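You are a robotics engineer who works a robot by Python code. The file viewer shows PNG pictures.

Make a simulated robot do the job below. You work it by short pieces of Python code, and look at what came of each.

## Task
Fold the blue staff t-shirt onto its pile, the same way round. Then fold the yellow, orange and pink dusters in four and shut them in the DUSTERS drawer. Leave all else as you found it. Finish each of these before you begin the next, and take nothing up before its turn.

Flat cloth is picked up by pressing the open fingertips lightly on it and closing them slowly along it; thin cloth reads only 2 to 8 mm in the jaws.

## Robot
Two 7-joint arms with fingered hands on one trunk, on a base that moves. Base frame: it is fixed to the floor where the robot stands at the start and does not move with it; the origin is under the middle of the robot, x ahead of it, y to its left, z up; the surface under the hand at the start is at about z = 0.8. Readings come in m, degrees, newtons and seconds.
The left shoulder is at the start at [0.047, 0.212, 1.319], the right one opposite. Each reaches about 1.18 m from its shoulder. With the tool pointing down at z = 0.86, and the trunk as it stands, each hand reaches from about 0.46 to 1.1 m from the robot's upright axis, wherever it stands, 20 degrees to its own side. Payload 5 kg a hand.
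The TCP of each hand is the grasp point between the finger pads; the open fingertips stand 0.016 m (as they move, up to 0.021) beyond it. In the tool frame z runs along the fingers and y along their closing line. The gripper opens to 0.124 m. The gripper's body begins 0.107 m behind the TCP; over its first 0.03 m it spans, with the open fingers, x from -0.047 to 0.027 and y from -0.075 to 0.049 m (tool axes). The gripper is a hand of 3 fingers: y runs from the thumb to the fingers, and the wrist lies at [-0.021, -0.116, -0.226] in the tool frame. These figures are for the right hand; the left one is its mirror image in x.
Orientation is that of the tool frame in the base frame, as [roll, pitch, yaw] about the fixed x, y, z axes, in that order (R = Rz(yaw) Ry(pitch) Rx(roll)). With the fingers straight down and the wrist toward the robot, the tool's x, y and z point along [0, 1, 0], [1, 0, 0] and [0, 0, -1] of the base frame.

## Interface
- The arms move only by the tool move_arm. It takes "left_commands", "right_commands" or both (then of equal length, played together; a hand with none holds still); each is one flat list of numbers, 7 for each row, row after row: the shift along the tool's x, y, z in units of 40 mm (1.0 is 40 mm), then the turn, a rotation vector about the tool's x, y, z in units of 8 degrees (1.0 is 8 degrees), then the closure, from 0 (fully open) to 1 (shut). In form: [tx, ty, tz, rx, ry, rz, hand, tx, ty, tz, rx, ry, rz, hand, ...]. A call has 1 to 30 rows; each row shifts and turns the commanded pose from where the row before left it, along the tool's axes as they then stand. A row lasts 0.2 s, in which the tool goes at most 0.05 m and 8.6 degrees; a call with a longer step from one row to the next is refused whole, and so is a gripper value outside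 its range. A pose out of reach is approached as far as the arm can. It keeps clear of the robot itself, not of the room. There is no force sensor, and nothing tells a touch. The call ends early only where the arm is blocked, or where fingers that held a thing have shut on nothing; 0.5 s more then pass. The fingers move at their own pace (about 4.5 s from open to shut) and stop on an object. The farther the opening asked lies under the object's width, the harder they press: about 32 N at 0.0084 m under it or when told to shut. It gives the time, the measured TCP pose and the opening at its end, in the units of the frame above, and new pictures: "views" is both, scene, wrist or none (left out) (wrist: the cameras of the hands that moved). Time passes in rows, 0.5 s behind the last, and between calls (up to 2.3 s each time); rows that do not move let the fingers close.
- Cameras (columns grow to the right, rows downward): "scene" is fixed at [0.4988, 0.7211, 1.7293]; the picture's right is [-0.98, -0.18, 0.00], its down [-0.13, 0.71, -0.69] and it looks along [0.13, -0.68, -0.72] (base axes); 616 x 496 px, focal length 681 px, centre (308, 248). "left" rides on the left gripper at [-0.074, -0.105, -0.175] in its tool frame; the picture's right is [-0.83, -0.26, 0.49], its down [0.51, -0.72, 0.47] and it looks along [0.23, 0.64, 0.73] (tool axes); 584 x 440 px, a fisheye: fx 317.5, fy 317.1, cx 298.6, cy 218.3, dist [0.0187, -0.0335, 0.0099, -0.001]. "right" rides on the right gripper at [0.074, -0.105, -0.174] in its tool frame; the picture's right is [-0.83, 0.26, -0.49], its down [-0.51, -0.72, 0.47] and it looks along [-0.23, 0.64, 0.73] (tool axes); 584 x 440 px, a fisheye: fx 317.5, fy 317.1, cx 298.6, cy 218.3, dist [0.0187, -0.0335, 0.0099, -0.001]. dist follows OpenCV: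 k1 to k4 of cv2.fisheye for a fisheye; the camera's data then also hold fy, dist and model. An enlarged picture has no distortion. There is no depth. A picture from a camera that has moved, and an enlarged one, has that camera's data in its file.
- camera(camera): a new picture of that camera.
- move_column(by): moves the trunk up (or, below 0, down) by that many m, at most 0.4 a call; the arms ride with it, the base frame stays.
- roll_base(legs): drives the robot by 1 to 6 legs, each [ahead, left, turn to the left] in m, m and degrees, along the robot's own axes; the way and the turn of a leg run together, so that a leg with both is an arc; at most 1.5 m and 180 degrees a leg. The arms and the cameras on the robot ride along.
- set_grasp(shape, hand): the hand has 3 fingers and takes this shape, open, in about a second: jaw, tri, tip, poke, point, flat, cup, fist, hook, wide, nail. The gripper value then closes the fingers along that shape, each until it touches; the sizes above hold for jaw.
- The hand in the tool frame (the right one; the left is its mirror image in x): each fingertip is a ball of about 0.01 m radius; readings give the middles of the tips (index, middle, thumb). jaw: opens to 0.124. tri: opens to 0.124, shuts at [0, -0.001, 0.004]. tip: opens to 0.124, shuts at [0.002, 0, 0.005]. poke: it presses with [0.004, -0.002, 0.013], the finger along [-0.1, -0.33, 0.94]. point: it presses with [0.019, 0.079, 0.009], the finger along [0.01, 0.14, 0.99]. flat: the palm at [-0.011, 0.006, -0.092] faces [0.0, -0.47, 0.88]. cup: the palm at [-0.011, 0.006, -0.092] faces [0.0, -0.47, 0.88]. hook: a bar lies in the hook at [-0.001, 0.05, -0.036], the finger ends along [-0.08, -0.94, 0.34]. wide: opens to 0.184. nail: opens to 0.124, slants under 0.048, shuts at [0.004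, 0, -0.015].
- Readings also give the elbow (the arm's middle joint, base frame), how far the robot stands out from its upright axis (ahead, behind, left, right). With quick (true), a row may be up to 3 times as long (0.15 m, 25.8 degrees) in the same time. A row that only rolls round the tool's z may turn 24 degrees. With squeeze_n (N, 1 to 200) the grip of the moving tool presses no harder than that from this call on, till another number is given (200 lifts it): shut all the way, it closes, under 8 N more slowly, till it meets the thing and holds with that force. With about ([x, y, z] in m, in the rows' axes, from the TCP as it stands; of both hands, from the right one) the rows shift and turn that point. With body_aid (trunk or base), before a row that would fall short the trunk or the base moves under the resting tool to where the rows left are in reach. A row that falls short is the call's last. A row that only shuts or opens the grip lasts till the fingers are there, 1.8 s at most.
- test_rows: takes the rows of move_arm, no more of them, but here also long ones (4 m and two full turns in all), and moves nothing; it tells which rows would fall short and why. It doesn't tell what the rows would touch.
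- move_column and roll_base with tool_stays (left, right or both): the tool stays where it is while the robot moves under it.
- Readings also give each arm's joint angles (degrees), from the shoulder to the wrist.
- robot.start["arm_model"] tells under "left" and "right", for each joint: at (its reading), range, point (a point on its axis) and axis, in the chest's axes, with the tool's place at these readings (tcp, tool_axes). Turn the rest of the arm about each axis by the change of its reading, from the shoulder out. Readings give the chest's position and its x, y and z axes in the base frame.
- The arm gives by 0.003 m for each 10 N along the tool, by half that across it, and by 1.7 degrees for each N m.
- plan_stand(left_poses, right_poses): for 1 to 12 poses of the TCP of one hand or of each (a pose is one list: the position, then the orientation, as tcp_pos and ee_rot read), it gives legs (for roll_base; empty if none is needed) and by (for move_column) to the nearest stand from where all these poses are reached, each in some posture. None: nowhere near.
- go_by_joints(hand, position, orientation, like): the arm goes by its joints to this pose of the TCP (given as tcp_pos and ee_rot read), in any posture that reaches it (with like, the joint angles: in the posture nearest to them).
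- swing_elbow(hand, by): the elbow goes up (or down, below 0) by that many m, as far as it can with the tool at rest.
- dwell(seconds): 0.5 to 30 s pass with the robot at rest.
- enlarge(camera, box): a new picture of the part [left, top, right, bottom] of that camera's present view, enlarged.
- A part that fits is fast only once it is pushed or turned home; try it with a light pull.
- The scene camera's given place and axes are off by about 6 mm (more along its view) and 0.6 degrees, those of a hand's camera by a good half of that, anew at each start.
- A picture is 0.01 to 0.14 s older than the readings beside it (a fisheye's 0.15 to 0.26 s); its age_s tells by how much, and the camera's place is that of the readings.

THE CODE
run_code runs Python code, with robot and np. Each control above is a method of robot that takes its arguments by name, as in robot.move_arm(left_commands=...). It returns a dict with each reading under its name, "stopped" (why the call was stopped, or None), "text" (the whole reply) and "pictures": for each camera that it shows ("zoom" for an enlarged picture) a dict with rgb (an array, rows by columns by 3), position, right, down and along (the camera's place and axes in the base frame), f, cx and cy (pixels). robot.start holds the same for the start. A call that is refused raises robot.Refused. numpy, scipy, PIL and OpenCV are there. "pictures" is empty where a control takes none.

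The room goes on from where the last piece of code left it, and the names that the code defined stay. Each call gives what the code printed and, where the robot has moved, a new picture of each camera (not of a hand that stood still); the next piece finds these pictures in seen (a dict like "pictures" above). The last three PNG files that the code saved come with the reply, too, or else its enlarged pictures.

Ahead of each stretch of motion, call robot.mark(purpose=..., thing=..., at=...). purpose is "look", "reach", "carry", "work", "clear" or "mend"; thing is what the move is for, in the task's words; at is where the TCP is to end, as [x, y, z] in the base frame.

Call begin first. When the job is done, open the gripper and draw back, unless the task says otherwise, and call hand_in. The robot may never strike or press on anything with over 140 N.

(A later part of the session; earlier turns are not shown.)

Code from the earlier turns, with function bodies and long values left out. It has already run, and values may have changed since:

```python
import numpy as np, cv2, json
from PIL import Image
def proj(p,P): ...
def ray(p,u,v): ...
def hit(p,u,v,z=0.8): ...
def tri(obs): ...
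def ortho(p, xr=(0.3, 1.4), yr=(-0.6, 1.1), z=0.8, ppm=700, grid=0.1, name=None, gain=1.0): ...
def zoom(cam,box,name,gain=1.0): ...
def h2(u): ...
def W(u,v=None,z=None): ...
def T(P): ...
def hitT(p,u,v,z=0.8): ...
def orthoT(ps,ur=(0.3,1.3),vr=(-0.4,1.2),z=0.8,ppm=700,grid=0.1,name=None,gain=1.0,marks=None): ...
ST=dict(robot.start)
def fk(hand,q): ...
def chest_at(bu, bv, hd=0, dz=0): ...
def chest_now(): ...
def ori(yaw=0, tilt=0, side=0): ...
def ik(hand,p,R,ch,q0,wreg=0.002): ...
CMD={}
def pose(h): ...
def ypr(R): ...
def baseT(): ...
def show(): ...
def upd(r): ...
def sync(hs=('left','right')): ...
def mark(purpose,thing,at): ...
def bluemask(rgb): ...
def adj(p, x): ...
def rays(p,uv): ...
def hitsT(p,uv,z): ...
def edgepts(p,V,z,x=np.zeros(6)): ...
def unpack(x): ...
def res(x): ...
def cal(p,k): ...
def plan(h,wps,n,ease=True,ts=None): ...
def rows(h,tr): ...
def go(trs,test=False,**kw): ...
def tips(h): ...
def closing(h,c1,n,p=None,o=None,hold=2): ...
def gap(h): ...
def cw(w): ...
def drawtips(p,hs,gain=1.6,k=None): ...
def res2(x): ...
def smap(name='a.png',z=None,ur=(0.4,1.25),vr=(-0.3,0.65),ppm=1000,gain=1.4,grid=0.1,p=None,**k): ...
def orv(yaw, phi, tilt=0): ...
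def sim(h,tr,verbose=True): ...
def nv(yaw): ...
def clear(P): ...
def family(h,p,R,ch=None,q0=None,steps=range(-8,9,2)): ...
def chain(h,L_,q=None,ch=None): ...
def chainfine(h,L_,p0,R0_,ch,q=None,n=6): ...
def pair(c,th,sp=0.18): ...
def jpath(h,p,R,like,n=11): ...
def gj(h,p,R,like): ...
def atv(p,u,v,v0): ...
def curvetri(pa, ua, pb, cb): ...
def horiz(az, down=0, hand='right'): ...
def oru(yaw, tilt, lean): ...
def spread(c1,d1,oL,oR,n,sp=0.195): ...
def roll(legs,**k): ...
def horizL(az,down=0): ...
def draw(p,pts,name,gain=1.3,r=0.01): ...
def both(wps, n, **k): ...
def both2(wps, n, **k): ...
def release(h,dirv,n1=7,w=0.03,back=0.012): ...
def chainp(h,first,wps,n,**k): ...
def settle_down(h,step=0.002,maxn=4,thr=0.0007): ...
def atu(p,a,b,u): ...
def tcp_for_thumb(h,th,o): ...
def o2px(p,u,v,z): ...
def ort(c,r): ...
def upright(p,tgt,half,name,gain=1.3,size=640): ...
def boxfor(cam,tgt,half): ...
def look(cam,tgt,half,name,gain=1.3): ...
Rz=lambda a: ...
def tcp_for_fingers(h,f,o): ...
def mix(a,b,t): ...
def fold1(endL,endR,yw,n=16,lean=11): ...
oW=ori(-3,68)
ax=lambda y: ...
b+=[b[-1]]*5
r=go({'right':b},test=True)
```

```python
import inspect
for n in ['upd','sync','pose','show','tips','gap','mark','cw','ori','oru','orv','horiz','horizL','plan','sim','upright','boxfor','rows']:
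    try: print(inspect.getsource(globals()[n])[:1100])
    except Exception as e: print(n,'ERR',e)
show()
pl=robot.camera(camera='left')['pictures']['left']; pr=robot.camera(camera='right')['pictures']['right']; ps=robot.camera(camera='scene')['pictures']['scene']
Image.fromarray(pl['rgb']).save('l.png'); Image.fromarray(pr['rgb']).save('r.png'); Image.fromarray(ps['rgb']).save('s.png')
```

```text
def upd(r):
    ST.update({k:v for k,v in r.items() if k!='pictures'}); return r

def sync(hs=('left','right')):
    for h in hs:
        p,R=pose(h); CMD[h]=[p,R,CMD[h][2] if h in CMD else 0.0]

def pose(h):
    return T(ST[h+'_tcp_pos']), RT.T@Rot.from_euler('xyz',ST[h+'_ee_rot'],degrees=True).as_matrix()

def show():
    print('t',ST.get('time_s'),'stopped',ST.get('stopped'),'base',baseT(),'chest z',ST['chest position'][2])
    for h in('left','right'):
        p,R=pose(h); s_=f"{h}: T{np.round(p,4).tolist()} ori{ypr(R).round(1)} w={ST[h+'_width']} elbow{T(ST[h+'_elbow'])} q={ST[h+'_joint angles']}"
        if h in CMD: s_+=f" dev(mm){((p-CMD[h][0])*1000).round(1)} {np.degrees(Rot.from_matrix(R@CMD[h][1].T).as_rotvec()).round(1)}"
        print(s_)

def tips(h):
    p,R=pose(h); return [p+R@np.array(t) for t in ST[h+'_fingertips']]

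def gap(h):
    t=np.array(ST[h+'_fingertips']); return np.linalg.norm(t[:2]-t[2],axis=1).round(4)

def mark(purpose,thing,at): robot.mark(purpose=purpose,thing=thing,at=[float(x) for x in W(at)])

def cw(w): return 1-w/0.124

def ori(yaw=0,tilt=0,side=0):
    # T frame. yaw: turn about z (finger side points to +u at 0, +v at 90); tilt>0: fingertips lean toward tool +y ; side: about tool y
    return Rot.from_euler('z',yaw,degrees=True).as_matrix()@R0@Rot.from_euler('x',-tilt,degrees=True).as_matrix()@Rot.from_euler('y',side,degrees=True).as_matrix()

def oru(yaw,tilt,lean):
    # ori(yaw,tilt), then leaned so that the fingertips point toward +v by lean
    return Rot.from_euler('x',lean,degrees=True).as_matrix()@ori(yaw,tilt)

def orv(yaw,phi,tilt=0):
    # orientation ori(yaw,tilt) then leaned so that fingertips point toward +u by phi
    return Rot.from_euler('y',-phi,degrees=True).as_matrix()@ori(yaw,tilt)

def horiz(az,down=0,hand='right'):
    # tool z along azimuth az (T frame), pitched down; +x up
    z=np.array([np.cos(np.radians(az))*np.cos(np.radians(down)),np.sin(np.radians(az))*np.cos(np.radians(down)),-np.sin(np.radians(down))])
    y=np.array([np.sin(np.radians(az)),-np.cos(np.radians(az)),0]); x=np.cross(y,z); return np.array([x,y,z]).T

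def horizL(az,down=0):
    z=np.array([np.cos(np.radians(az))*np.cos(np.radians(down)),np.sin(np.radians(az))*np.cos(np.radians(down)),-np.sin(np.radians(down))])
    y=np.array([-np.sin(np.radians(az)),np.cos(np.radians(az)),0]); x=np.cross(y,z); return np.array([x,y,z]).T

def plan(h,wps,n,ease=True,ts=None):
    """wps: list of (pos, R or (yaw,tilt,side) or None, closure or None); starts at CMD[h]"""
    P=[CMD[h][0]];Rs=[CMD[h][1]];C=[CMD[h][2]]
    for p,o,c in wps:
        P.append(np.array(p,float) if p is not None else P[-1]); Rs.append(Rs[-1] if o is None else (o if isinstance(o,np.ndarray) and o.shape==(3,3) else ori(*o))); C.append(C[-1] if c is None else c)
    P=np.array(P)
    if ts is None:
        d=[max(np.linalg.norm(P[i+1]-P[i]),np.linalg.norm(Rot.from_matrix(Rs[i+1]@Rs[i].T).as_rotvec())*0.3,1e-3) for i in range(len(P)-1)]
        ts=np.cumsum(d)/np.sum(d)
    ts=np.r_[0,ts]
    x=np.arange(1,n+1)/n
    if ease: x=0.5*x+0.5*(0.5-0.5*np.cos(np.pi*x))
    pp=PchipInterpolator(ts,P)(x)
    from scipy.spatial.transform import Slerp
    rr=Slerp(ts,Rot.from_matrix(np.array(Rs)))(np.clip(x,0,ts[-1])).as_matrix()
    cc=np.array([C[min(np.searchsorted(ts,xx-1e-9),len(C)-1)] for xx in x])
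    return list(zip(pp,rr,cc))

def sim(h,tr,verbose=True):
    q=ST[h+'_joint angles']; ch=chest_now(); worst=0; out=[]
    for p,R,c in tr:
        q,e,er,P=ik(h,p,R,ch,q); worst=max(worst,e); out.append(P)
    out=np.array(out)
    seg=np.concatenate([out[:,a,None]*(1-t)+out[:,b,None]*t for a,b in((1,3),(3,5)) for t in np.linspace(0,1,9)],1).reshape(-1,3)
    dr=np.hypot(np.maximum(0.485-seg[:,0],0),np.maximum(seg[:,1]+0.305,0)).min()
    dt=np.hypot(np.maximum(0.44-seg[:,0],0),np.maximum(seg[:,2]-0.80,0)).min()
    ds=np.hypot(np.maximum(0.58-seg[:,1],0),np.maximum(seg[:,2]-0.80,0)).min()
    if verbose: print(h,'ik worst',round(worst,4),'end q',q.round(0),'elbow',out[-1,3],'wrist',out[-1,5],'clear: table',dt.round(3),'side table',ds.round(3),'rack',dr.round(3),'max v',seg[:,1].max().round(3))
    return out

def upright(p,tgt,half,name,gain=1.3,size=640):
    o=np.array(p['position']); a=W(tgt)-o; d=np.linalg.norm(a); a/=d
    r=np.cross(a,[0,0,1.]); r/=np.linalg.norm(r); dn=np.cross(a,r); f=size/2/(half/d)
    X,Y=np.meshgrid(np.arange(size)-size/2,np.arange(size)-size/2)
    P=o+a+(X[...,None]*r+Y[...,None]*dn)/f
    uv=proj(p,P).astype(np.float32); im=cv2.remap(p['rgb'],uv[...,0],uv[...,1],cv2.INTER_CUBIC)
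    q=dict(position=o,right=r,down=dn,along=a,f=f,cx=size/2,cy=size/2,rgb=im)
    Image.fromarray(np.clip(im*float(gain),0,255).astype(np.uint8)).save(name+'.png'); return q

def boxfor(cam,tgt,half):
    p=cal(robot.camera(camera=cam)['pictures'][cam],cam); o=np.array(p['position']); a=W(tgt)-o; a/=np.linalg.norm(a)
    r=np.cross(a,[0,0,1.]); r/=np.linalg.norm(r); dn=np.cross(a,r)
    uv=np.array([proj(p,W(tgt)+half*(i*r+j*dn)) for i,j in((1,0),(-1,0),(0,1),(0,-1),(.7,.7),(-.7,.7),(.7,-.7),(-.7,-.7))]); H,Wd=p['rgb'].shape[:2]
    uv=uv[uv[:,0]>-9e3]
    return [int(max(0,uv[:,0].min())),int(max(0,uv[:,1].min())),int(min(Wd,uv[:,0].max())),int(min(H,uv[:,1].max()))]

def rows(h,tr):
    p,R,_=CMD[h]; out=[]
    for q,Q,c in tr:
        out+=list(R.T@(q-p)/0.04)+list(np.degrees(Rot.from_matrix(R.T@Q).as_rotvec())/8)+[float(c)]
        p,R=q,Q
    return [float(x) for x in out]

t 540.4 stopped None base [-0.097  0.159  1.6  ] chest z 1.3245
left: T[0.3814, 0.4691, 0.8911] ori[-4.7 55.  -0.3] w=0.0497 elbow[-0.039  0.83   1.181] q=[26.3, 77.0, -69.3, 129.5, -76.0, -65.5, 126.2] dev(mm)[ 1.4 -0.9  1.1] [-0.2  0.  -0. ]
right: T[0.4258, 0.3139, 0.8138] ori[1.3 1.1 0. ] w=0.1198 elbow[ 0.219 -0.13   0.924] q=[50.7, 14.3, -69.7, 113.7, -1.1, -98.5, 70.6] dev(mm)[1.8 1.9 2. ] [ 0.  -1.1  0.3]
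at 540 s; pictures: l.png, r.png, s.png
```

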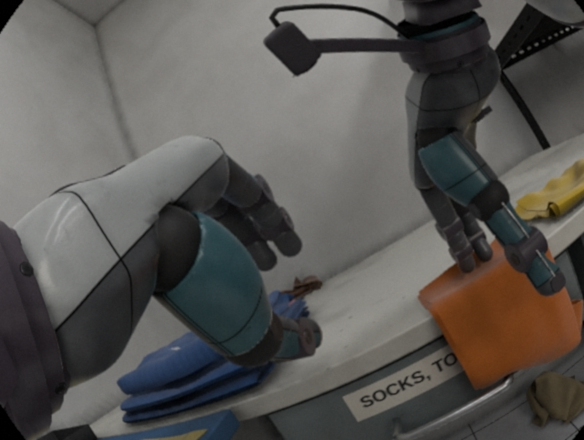

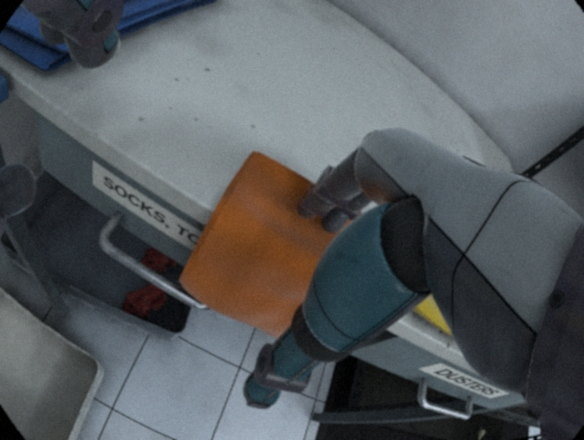

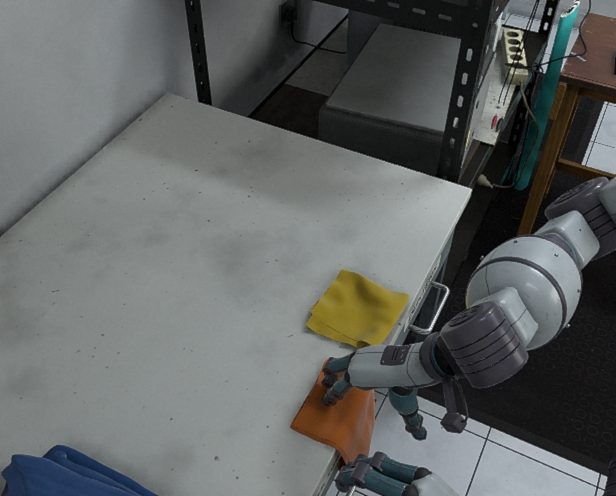

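```python
a=look('left',(0.44,0.31,0.75),0.13,'a',1.6)
b=look('right',(0.44,0.31,0.75),0.13,'b',1.6)
c=look('scene',(0.45,0.31,0.77),0.13,'c',1.4)
print(T(np.array(a['position'])),T(np.array(b['position'])))
```

```text
[0.171 0.408 0.906] [0.318 0.382 0.988]
at 540 s; pictures: a.png, b.png, c.png
```

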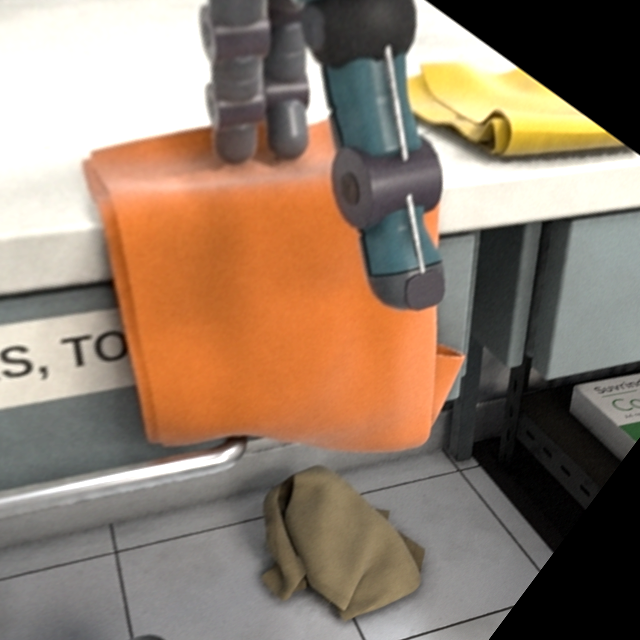

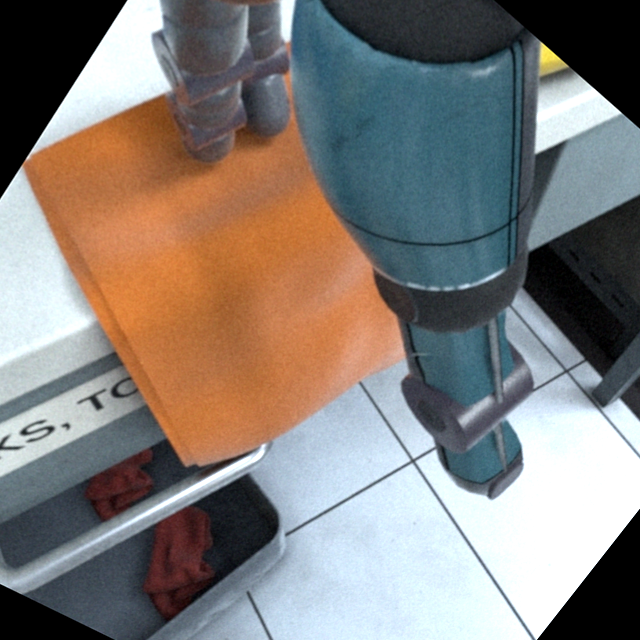

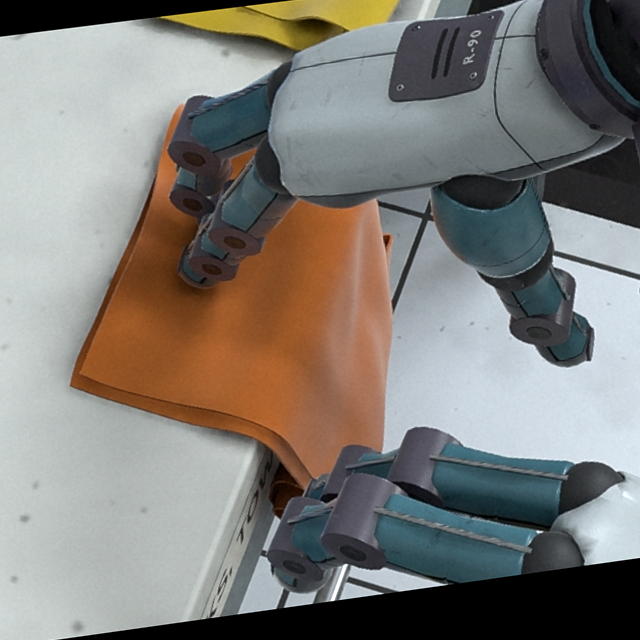

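```python
h='right'
p,R,c=CMD[h]; t=np.array(ST[h+'_fingertips']); m_=(t[0]+t[1])/2; m_[0]=0
f0=p+R@m_; print(f0,t)
o=ori(1,-3)
tgt=tcp_for_fingers(h,f0+[0.05,-0.006,0],o); print(tgt)
mark('mend','orange duster',tgt)
tr=plan(h,[(tgt,o,None)],9)
r=go({h:tr}); show()
a=look('left',(0.44,0.31,0.75),0.13,'a',1.6)
b=look('right',(0.44,0.31,0.75),0.13,'b',1.6)
c=look('scene',(0.45,0.31,0.77),0.13,'c',1.4)
```

```text
[0.495 0.313 0.807] [[ 0.009  0.07   0.004]
 [-0.016  0.072  0.005]
 [ 0.    -0.073  0.003]]
[0.474 0.306 0.815]
t 542.7 stopped None base [-0.097  0.159  1.6  ] chest z 1.3244
left: T[0.3812, 0.4689, 0.8914] ori[-4.6 55.1 -0.3] w=0.0497 elbow[-0.039  0.83   1.181] q=[26.3, 77.0, -69.3, 129.5, -76.0, -65.5, 126.2] dev(mm)[ 1.2 -1.1  1.4] [-0.2 -0.1  0.1]
right: T[0.475, 0.3081, 0.8173] ori[ 0.9 -1.9 -0.3] w=0.1197 elbow[ 0.241 -0.125  0.938] q=[53.6, 13.6, -65.8, 108.3, 4.9, -96.4, 67.4] dev(mm)[0.7 2.1 1.8] [-0.3 -1.1 -0.1]
at 543 s; pictures: scene, right, a.png, b.png, c.png
```

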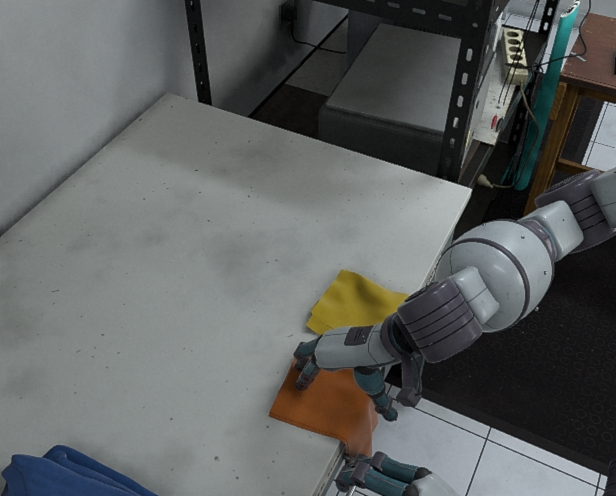

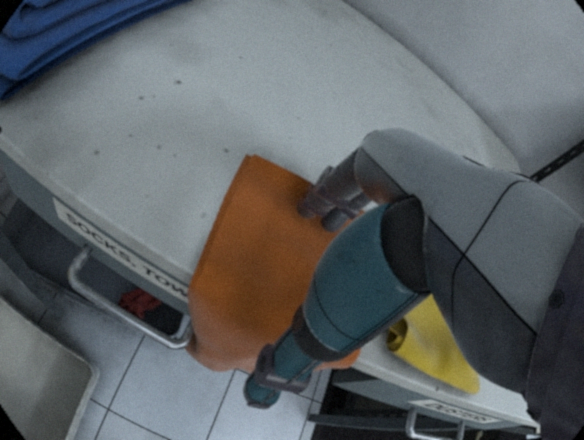

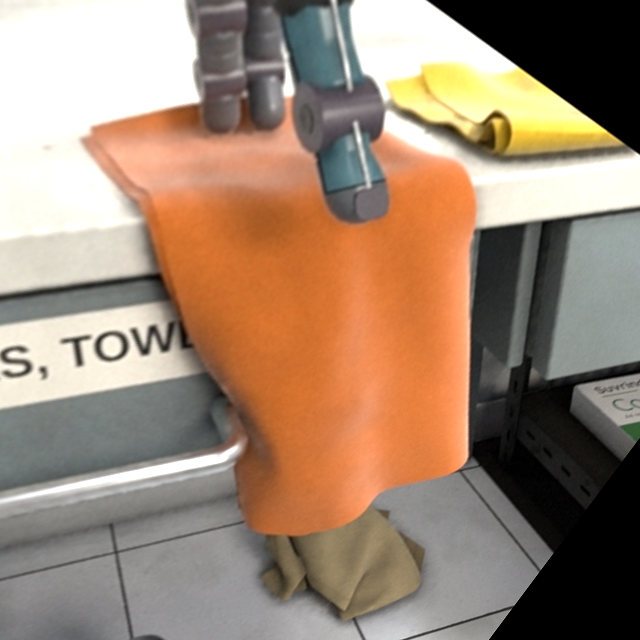

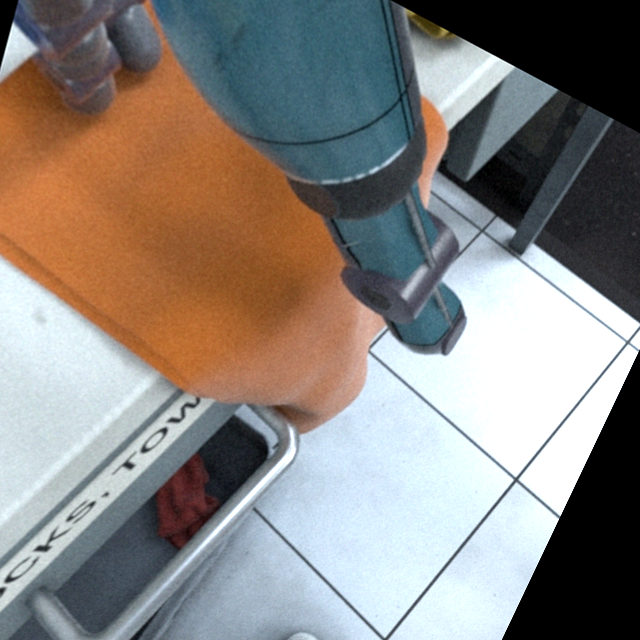

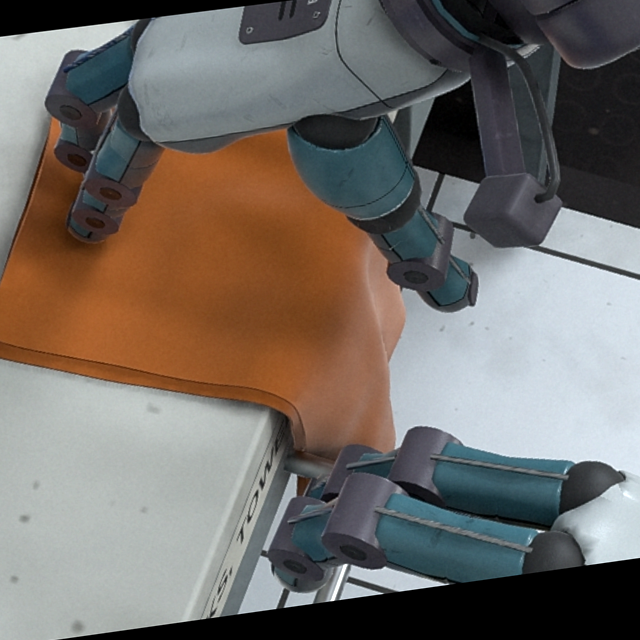

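```python
def hitU(p,x,y,u):
    o=T(np.array(p['position'])); d=T(ray(p,x,y)); return o+d*(u-o[0])/d[0]
for xy in [(468,465),(255,528),(350,520),(380,492),(475,200),(145,200)]:
    print(xy,hitU(a,*xy,0.445).round(3),hitU(a,*xy,0.43).round(3))
ps=robot.camera(camera='scene')['pictures']['scene']
d=look('scene',(0.52,0.30,0.8),0.16,'d',1.3)
orthoT([d],(0.38,0.70),(0.12,0.46),0.803,1900,0.02,'o.png',1.3)
pr=robot.camera(camera='right')['pictures']['right']
orthoT([cal(pr,'right')],(0.38,0.70),(0.12,0.46),0.803,1900,0.02,'o2.png',1.5);
```

```text
(468, 465) [0.445 0.229 0.649] [0.43  0.239 0.663]
(255, 528) [0.445 0.34  0.643] [0.43  0.344 0.658]
(350, 520) [0.445 0.293 0.633] [0.43  0.299 0.648]
(380, 492) [0.445 0.277 0.646] [0.43  0.284 0.66 ]
(475, 200) [0.445 0.24  0.791] [0.43  0.249 0.797]
(145, 200) [0.445 0.374 0.808] [0.43  0.376 0.813]
at 543 s; pictures: d.png, o.png, o2.png
```

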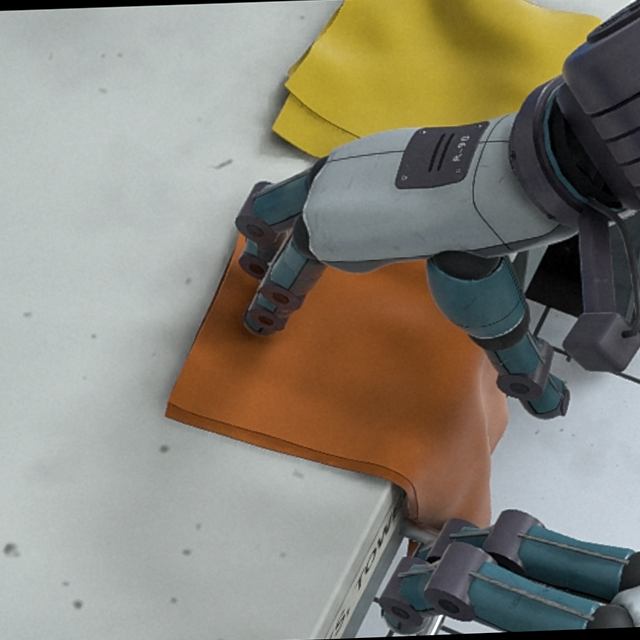

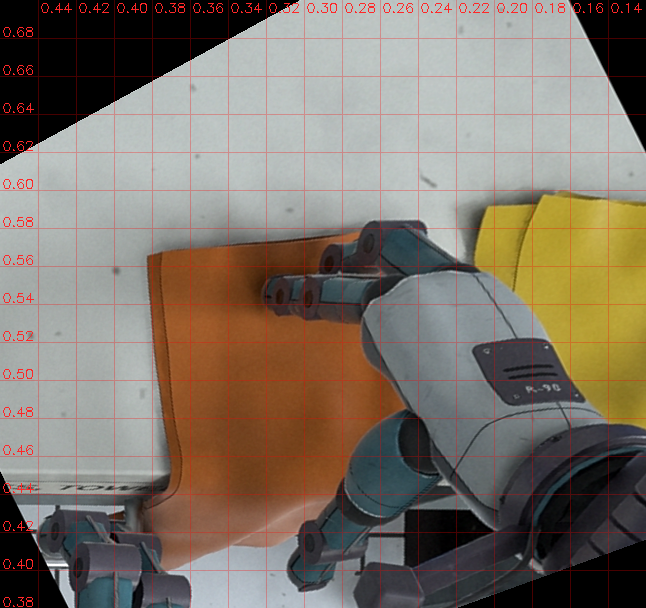

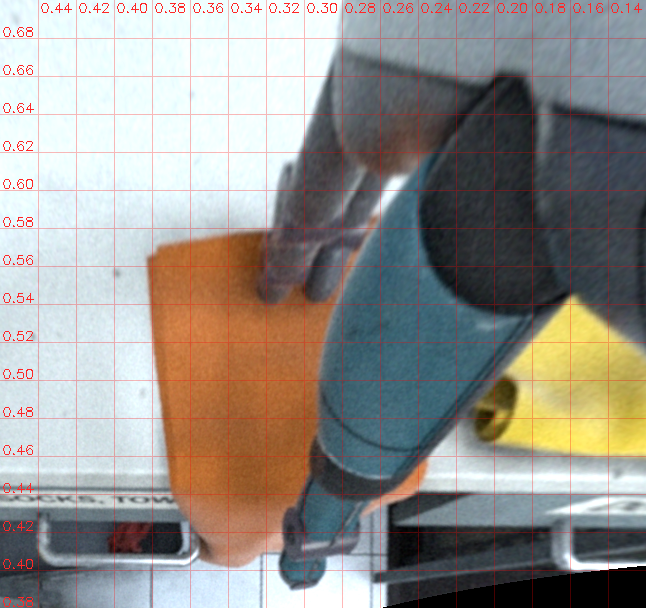

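```python
h='right'
o=ori(-3,-2.5)
tgt=tcp_for_fingers(h,[0.662,0.312,0.8073],o); print(tgt)
mark('mend','orange duster',tgt)
tr=plan(h,[(tgt,o,None)],15)
r=go({h:tr},test=True)
if 'short' not in r['text']:
    r=go({h:tr}); show()
    a=look('left',(0.45,0.31,0.79),0.10,'a',1.5)
    d=look('scene',(0.55,0.30,0.8),0.2,'d',1.3)
    pr=robot.camera(camera='right')['pictures']['right']
    orthoT([d],(0.38,0.74),(0.12,0.46),0.803,1900,0.02,'o.png',1.3)
```

```text
[0.591 0.316 0.815]
right ik worst 0.0001 end q [ 60.   9. -61.  92.   9. -90.  65.] elbow [ 0.283 -0.087  0.968] wrist [0.484 0.3   1.045] clear: table 0.213 side table 0.372 rack 0.297 max v 0.3
right max step 0.01 0.3
every row is in reach
right fingertips at the last pose, as now bent (base frame): [[0.725, 0.128, 0.806], [0.72, 0.103, 0.805], [0.587, 0.166, 0.815]]
t 546.7 stopped None base [-0.097  0.159  1.6  ] chest z 1.3244
left: T[0.3812, 0.469, 0.8912] ori[-4.7 55.1 -0.3] w=0.0497 elbow[-0.039  0.83   1.181] q=[26.3, 77.0, -69.3, 129.5, -76.0, -65.5, 126.2] dev(mm)[ 1.2 -1.   1.2] [-0.2 -0.1  0. ]
right: T[0.5911, 0.3173, 0.8163] ori[-3.  -1.7  0.3] w=0.1197 elbow[ 0.284 -0.088  0.969] q=[59.8, 9.3, -61.9, 92.5, 8.2, -89.2, 65.5] dev(mm)[0.1 1.6 1.4] [ 0.3 -0.8 -0. ]
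at 547 s; pictures: scene, right, a.png, d.png, o.png
```

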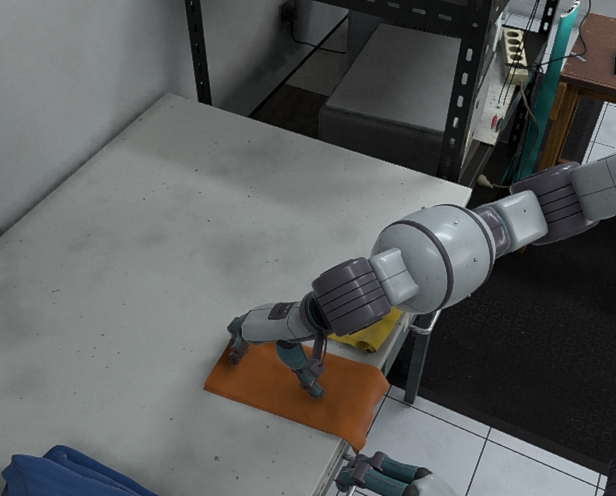

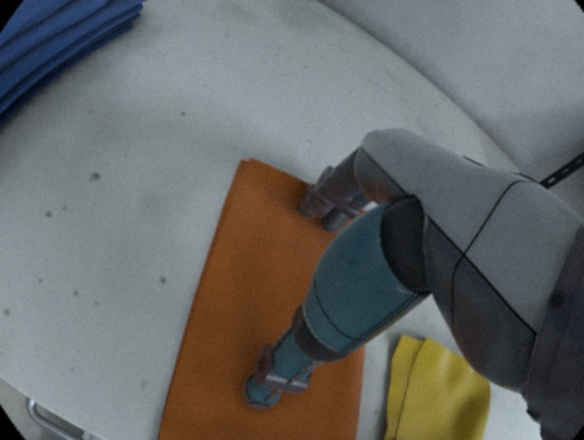

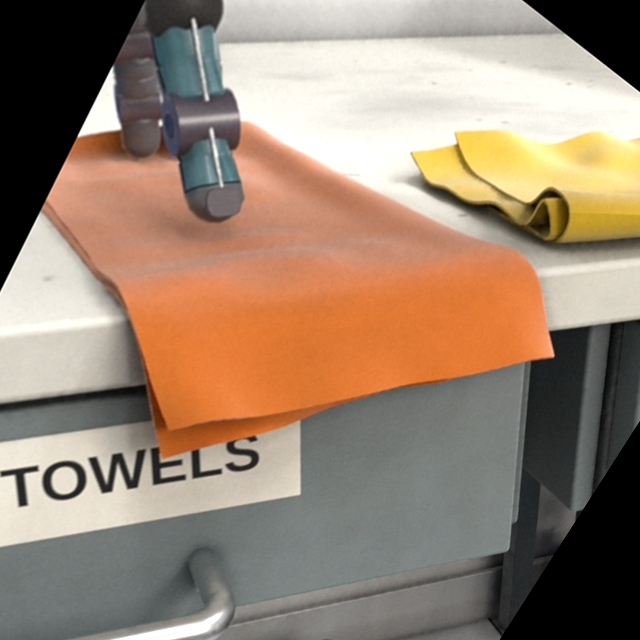

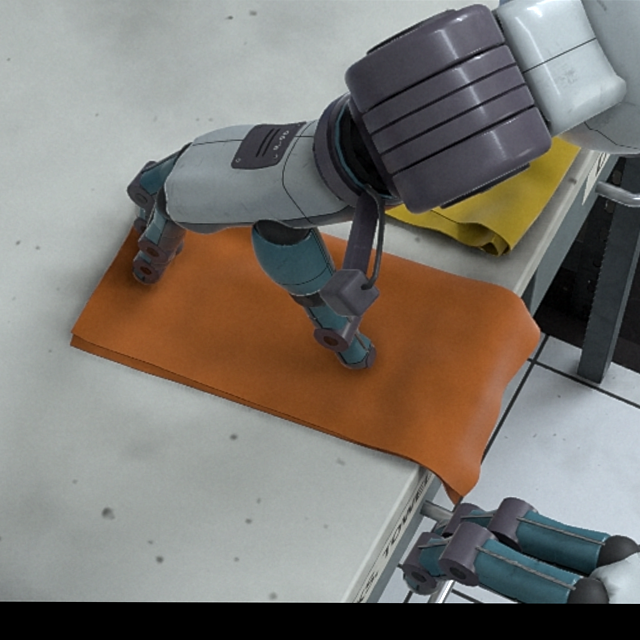

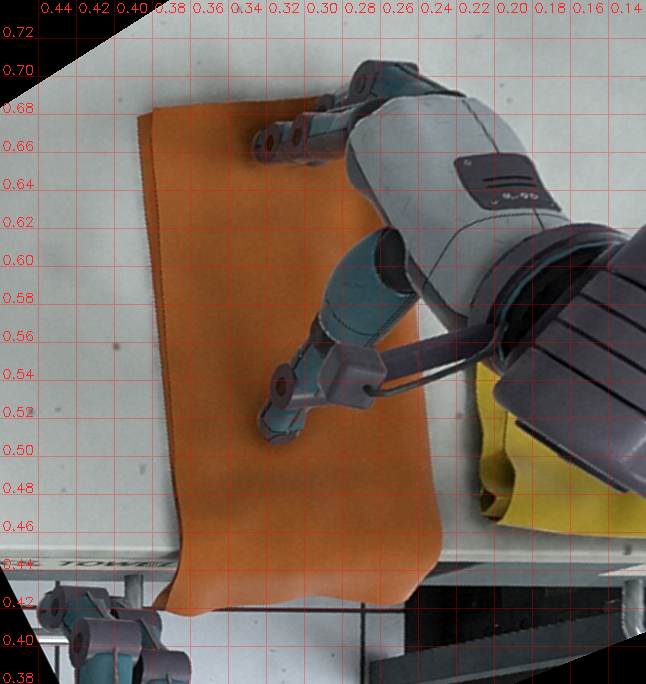

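```python
for o1,o2 in [((163,455),(457,502)),((168,430),(462,497)),((553,357),(540,333))]:
    X,e=tri([(a,*o1),(d,*o2)]); print(T(X).round(4),np.round(e,4))
for u in (0.42,0.43,0.44): print(u,hitU(a,360,395,u).round(3),hitU(a,553,357,u).round(3))
print(ST['left_fingertips'], ypr(oW))
import inspect
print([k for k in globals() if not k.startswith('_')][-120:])
```

```text
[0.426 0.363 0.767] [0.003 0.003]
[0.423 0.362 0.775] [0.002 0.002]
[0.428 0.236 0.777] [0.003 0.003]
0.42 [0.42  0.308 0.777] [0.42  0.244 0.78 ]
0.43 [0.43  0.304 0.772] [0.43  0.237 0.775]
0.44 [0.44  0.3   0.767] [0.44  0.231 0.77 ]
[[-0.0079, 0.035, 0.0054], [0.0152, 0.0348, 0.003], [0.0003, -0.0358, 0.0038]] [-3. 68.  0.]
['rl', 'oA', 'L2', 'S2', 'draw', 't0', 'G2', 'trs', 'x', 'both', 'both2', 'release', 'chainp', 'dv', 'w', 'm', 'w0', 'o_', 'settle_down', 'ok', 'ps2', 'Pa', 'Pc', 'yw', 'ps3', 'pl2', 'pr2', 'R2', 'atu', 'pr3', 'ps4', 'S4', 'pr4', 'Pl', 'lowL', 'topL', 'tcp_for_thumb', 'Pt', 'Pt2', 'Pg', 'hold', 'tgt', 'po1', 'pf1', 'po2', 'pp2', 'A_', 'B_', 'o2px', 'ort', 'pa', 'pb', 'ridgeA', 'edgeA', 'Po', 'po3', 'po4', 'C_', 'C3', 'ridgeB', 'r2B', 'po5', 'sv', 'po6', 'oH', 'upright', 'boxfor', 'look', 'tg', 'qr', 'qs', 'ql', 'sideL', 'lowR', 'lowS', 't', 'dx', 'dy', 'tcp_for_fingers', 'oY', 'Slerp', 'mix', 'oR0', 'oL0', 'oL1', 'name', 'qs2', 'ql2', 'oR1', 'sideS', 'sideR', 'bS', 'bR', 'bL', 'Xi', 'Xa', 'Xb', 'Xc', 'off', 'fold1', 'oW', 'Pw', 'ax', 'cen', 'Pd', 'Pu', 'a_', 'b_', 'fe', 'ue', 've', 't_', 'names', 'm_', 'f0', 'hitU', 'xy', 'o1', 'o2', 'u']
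at 547 s; pictures: none, as the robot has not moved
```

```python
vc=0.303
oR=ori(-5,-2.5)
tR=plan('right',[(tcp_for_fingers('right',[0.6755,0.313,0.8073],oR),oR,None)],5)
p1=tcp_for_thumb('left',[0.385,0.36,0.79],ori(-4,64)); p2=tcp_for_thumb('left',[0.408,vc+0.003,0.763],oW); p3=tcp_for_thumb('left',[0.4385,vc,0.762],oW)
tL=plan('left',[(p1,ori(-4,64),None),(p2,oW,None),(p3,oW,None)],16,ts=[0.42,0.74,1])
mark('reach','orange duster',p3)
r=go({'left':tL,'right':tR},test=True)
if 'short' not in r['text']:
    r=go({'left':tL,'right':tR}); show(); print(np.round(tips('left'),4))
    a=look('left',(0.44,0.30,0.79),0.08,'a',1.5)
    d=look('scene',(0.45,0.30,0.8),0.1,'d',1.3)
```

```text
left ik worst 0.0002 end q [ 30.  45. -72. 108. -90. -71. 120.] elbow [0.012 0.69  0.967] wrist [0.197 0.337 0.774] clear: table 0.243 side table 0.095 rack 0.703 max v 0.825
right ik worst 0.0001 end q [ 61.   8. -61.  89.   9. -89.  66.] elbow [ 0.289 -0.077  0.973] wrist [0.498 0.307 1.045] clear: table 0.213 side table 0.367 rack 0.296 max v 0.307
left max step 0.021 1.7
right max step 0.004 0.5
every row is in reach
left fingertips at the last pose, as now bent (base frame): [[0.529, 0.153, 0.828], [0.536, 0.175, 0.829], [0.505, 0.169, 0.764]]
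right fingertips at the last pose, as now bent (base frame): [[0.739, 0.125, 0.806], [0.732, 0.102, 0.805], [0.602, 0.168, 0.815]]
t 550.6 stopped None base [-0.097  0.159  1.6  ] chest z 1.3246
left: T[0.45, 0.3016, 0.7977] ori[-3.1 67.9 -0. ] w=0.0497 elbow[0.012 0.69  0.967] q=[29.6, 45.4, -71.6, 107.8, -90.3, -70.2, 119.8] dev(mm)[ 1.6 -0.6  1.1] [ 0.   0.1 -0.1]
right: T[0.6063, 0.3208, 0.816] ori[-4.7 -1.7  0.2] w=0.1193 elbow[ 0.288 -0.078  0.972] q=[60.5, 8.0, -61.3, 89.7, 7.8, -89.0, 66.0] dev(mm)[1.1 1.7 1.3] [ 0.1 -0.8  0.3]
[[0.468 0.293 0.828]
 [0.467 0.316 0.829]
 [0.44  0.302 0.763]]
at 551 s; pictures: scene, right, left, a.png, d.png
```

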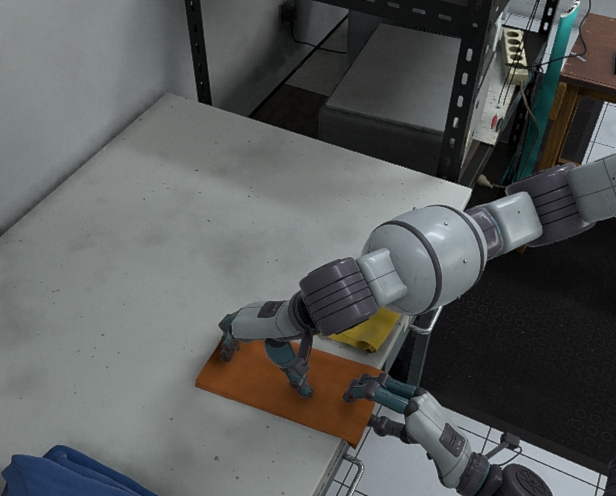

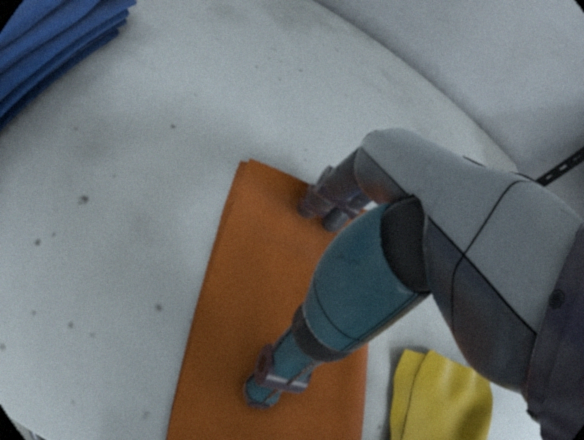

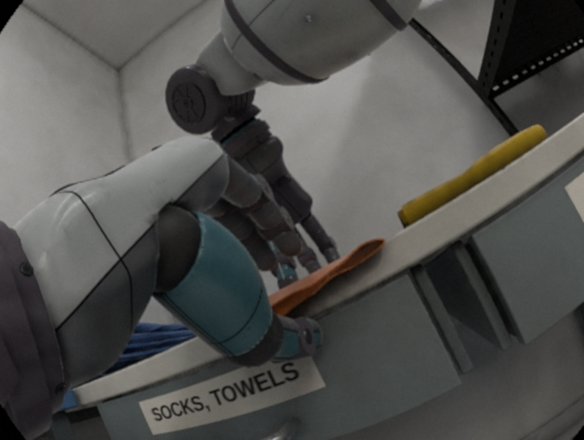

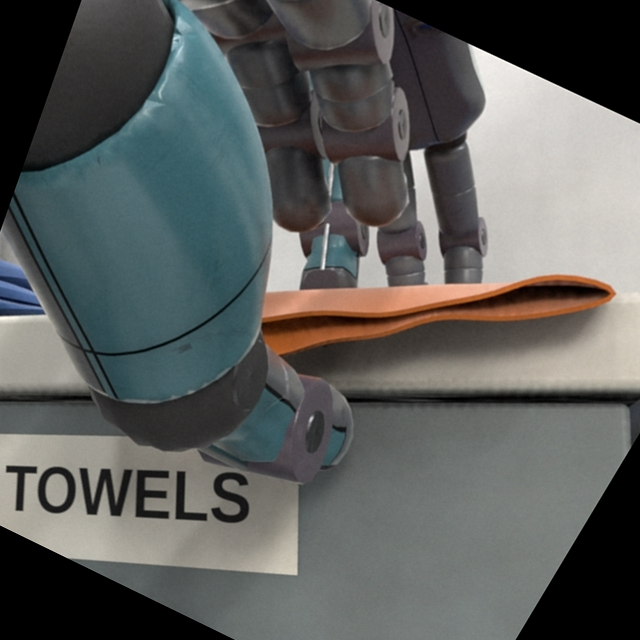

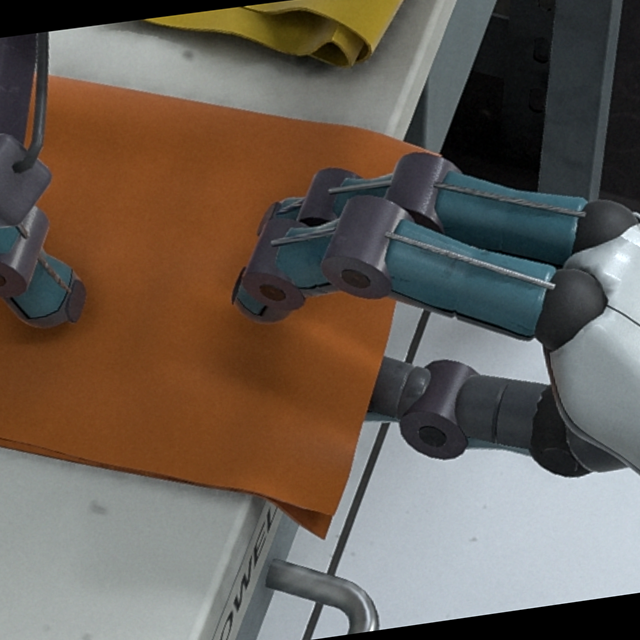

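```python
p4=tcp_for_thumb('left',[0.4385,vc,0.790],oW)
tL=plan('left',[(p4,oW,None)],5)
tR=[tuple(CMD['right'])]*5+plan('right',[(tcp_for_fingers('right',[0.6595,0.312,0.8073],oR),oR,None)],4)
mark('reach','orange duster',p4)
r=go({'left':tL,'right':tR}); show(); print(np.round(tips('left'),4))
a=look('left',(0.44,0.30,0.80),0.08,'a',1.5)
d=look('scene',(0.45,0.30,0.8),0.1,'d',1.3)
e=look('scene',(0.55,0.30,0.8),0.2,'e',1.3)
orthoT([e],(0.38,0.74),(0.12,0.46),0.803,1900,0.02,'o.png',1.3);
import os; os.remove('e.png')
```

```text
t 552.8 stopped None base [-0.097  0.159  1.6  ] chest z 1.3246
left: T[0.4496, 0.3013, 0.8256] ori[-3.1 67.9 -0. ] w=0.0497 elbow[0.014 0.7   0.976] q=[30.2, 47.0, -71.3, 111.8, -88.3, -69.9, 117.0] dev(mm)[ 1.2 -0.9  1. ] [ 0.   0.1 -0.1]
right: T[0.5914, 0.3196, 0.8164] ori[-4.7 -1.6  0.3] w=0.1197 elbow[ 0.283 -0.082  0.967] q=[59.4, 8.5, -61.6, 92.1, 7.1, -90.2, 66.6] dev(mm)[2.3 1.4 2.1] [ 0.2 -0.9  0.3]
[[0.467 0.292 0.856]
 [0.466 0.316 0.857]
 [0.44  0.302 0.791]]
at 553 s; pictures: scene, right, left, a.png, d.png, o.png
```

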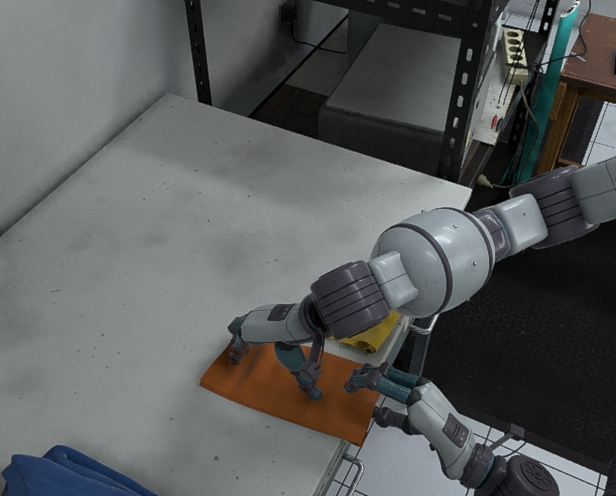

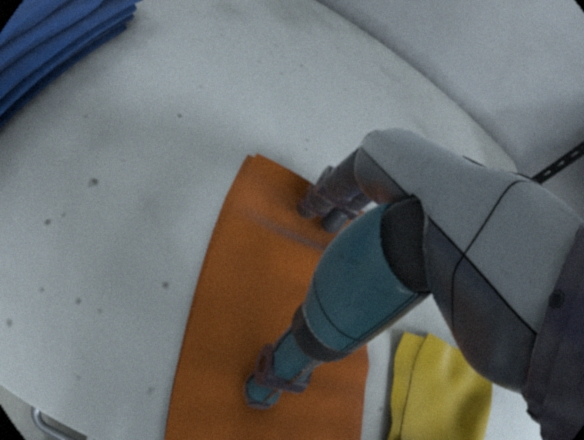

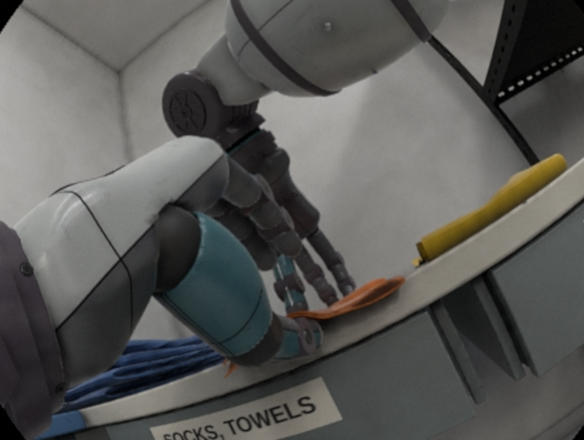

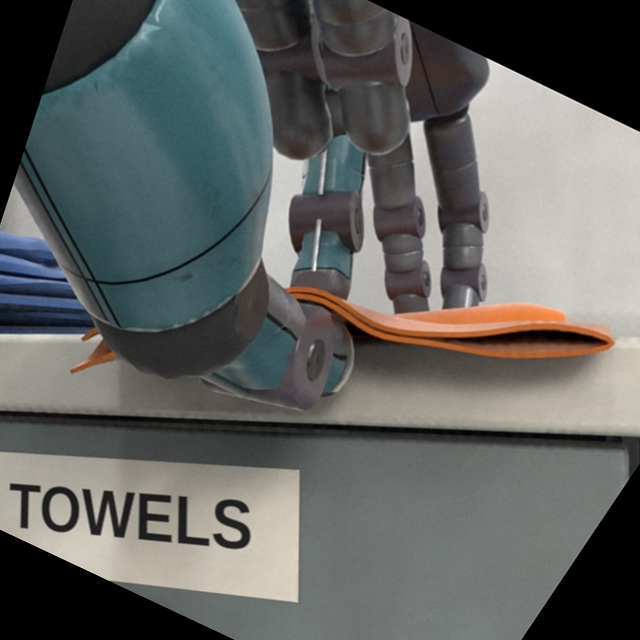

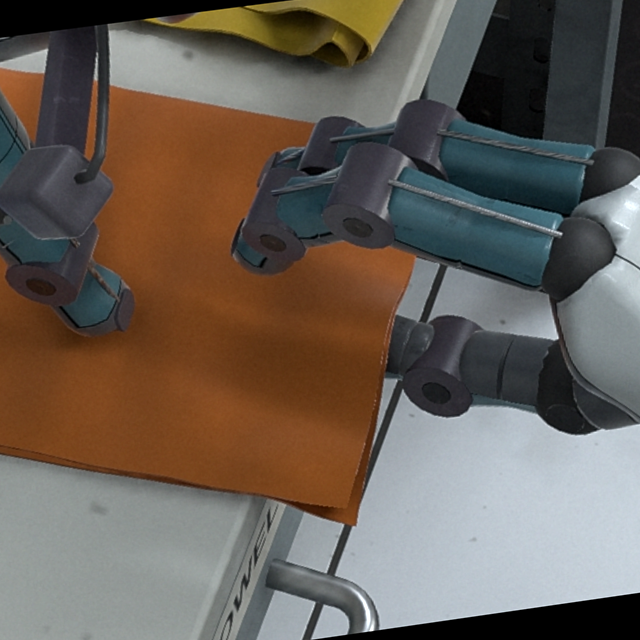

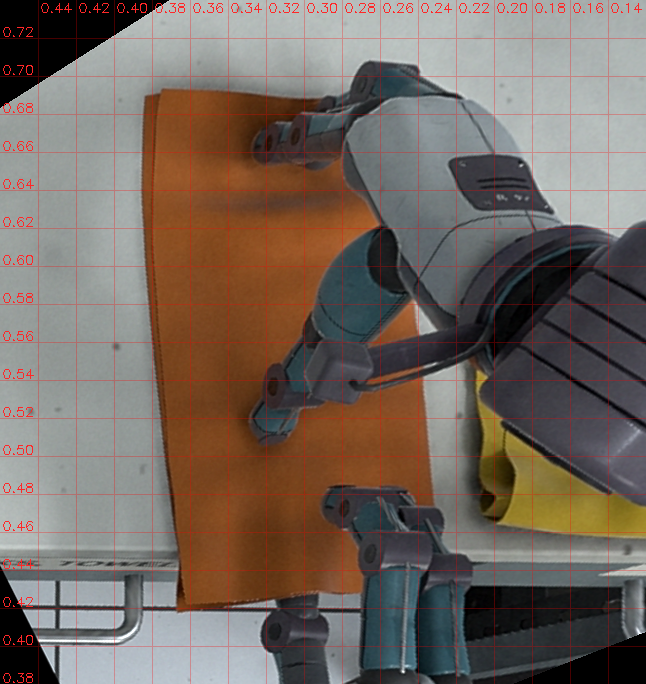

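```python
oR=ori(-5,0.8)
tR=plan('right',[(tcp_for_fingers('right',[0.668,0.3125,0.8075],ori(-5,-1.2)),ori(-5,-1.2),None),(tcp_for_fingers('right',[0.669,0.3125,0.8075],oR),oR,None)],4,ts=[0.5,1])
tR=chainp('right',tR,[(tcp_for_fingers('right',[0.653,0.312,0.8075],oR),oR,None)],4)
mark('work','orange duster',tR[-1][0])
r=go({'right':tR}); show(); print(np.round(tips('right'),4))
a=look('left',(0.44,0.30,0.80),0.08,'a',1.5)
d=look('scene',(0.45,0.30,0.8),0.1,'d',1.3)
e=look('scene',(0.55,0.30,0.8),0.2,'e',1.3)
orthoT([e],(0.38,0.74),(0.12,0.46),0.803,1900,0.02,'o.png',1.3);
os.remove('e.png')
```

```text
t 555.4 stopped None base [-0.097  0.159  1.6  ] chest z 1.3242
left: T[0.4496, 0.3014, 0.8256] ori[-3.1 67.9 -0. ] w=0.0497 elbow[0.014 0.7   0.976] q=[30.3, 47.1, -71.3, 111.9, -88.3, -69.9, 117.0] dev(mm)[ 1.3 -0.8  1. ] [ 0.   0.1 -0.1]
right: T[0.5841, 0.3199, 0.8127] ori[-5.   1.   0.3] w=0.1195 elbow[ 0.277 -0.087  0.962] q=[58.8, 9.2, -63.2, 93.7, 4.2, -90.0, 68.7] dev(mm)[1.6 1.7 1.8] [ 0.3 -0.2 -0. ]
[[0.654 0.323 0.81 ]
 [0.657 0.297 0.81 ]
 [0.512 0.326 0.809]]
at 555 s; pictures: scene, right, a.png, d.png, o.png
```

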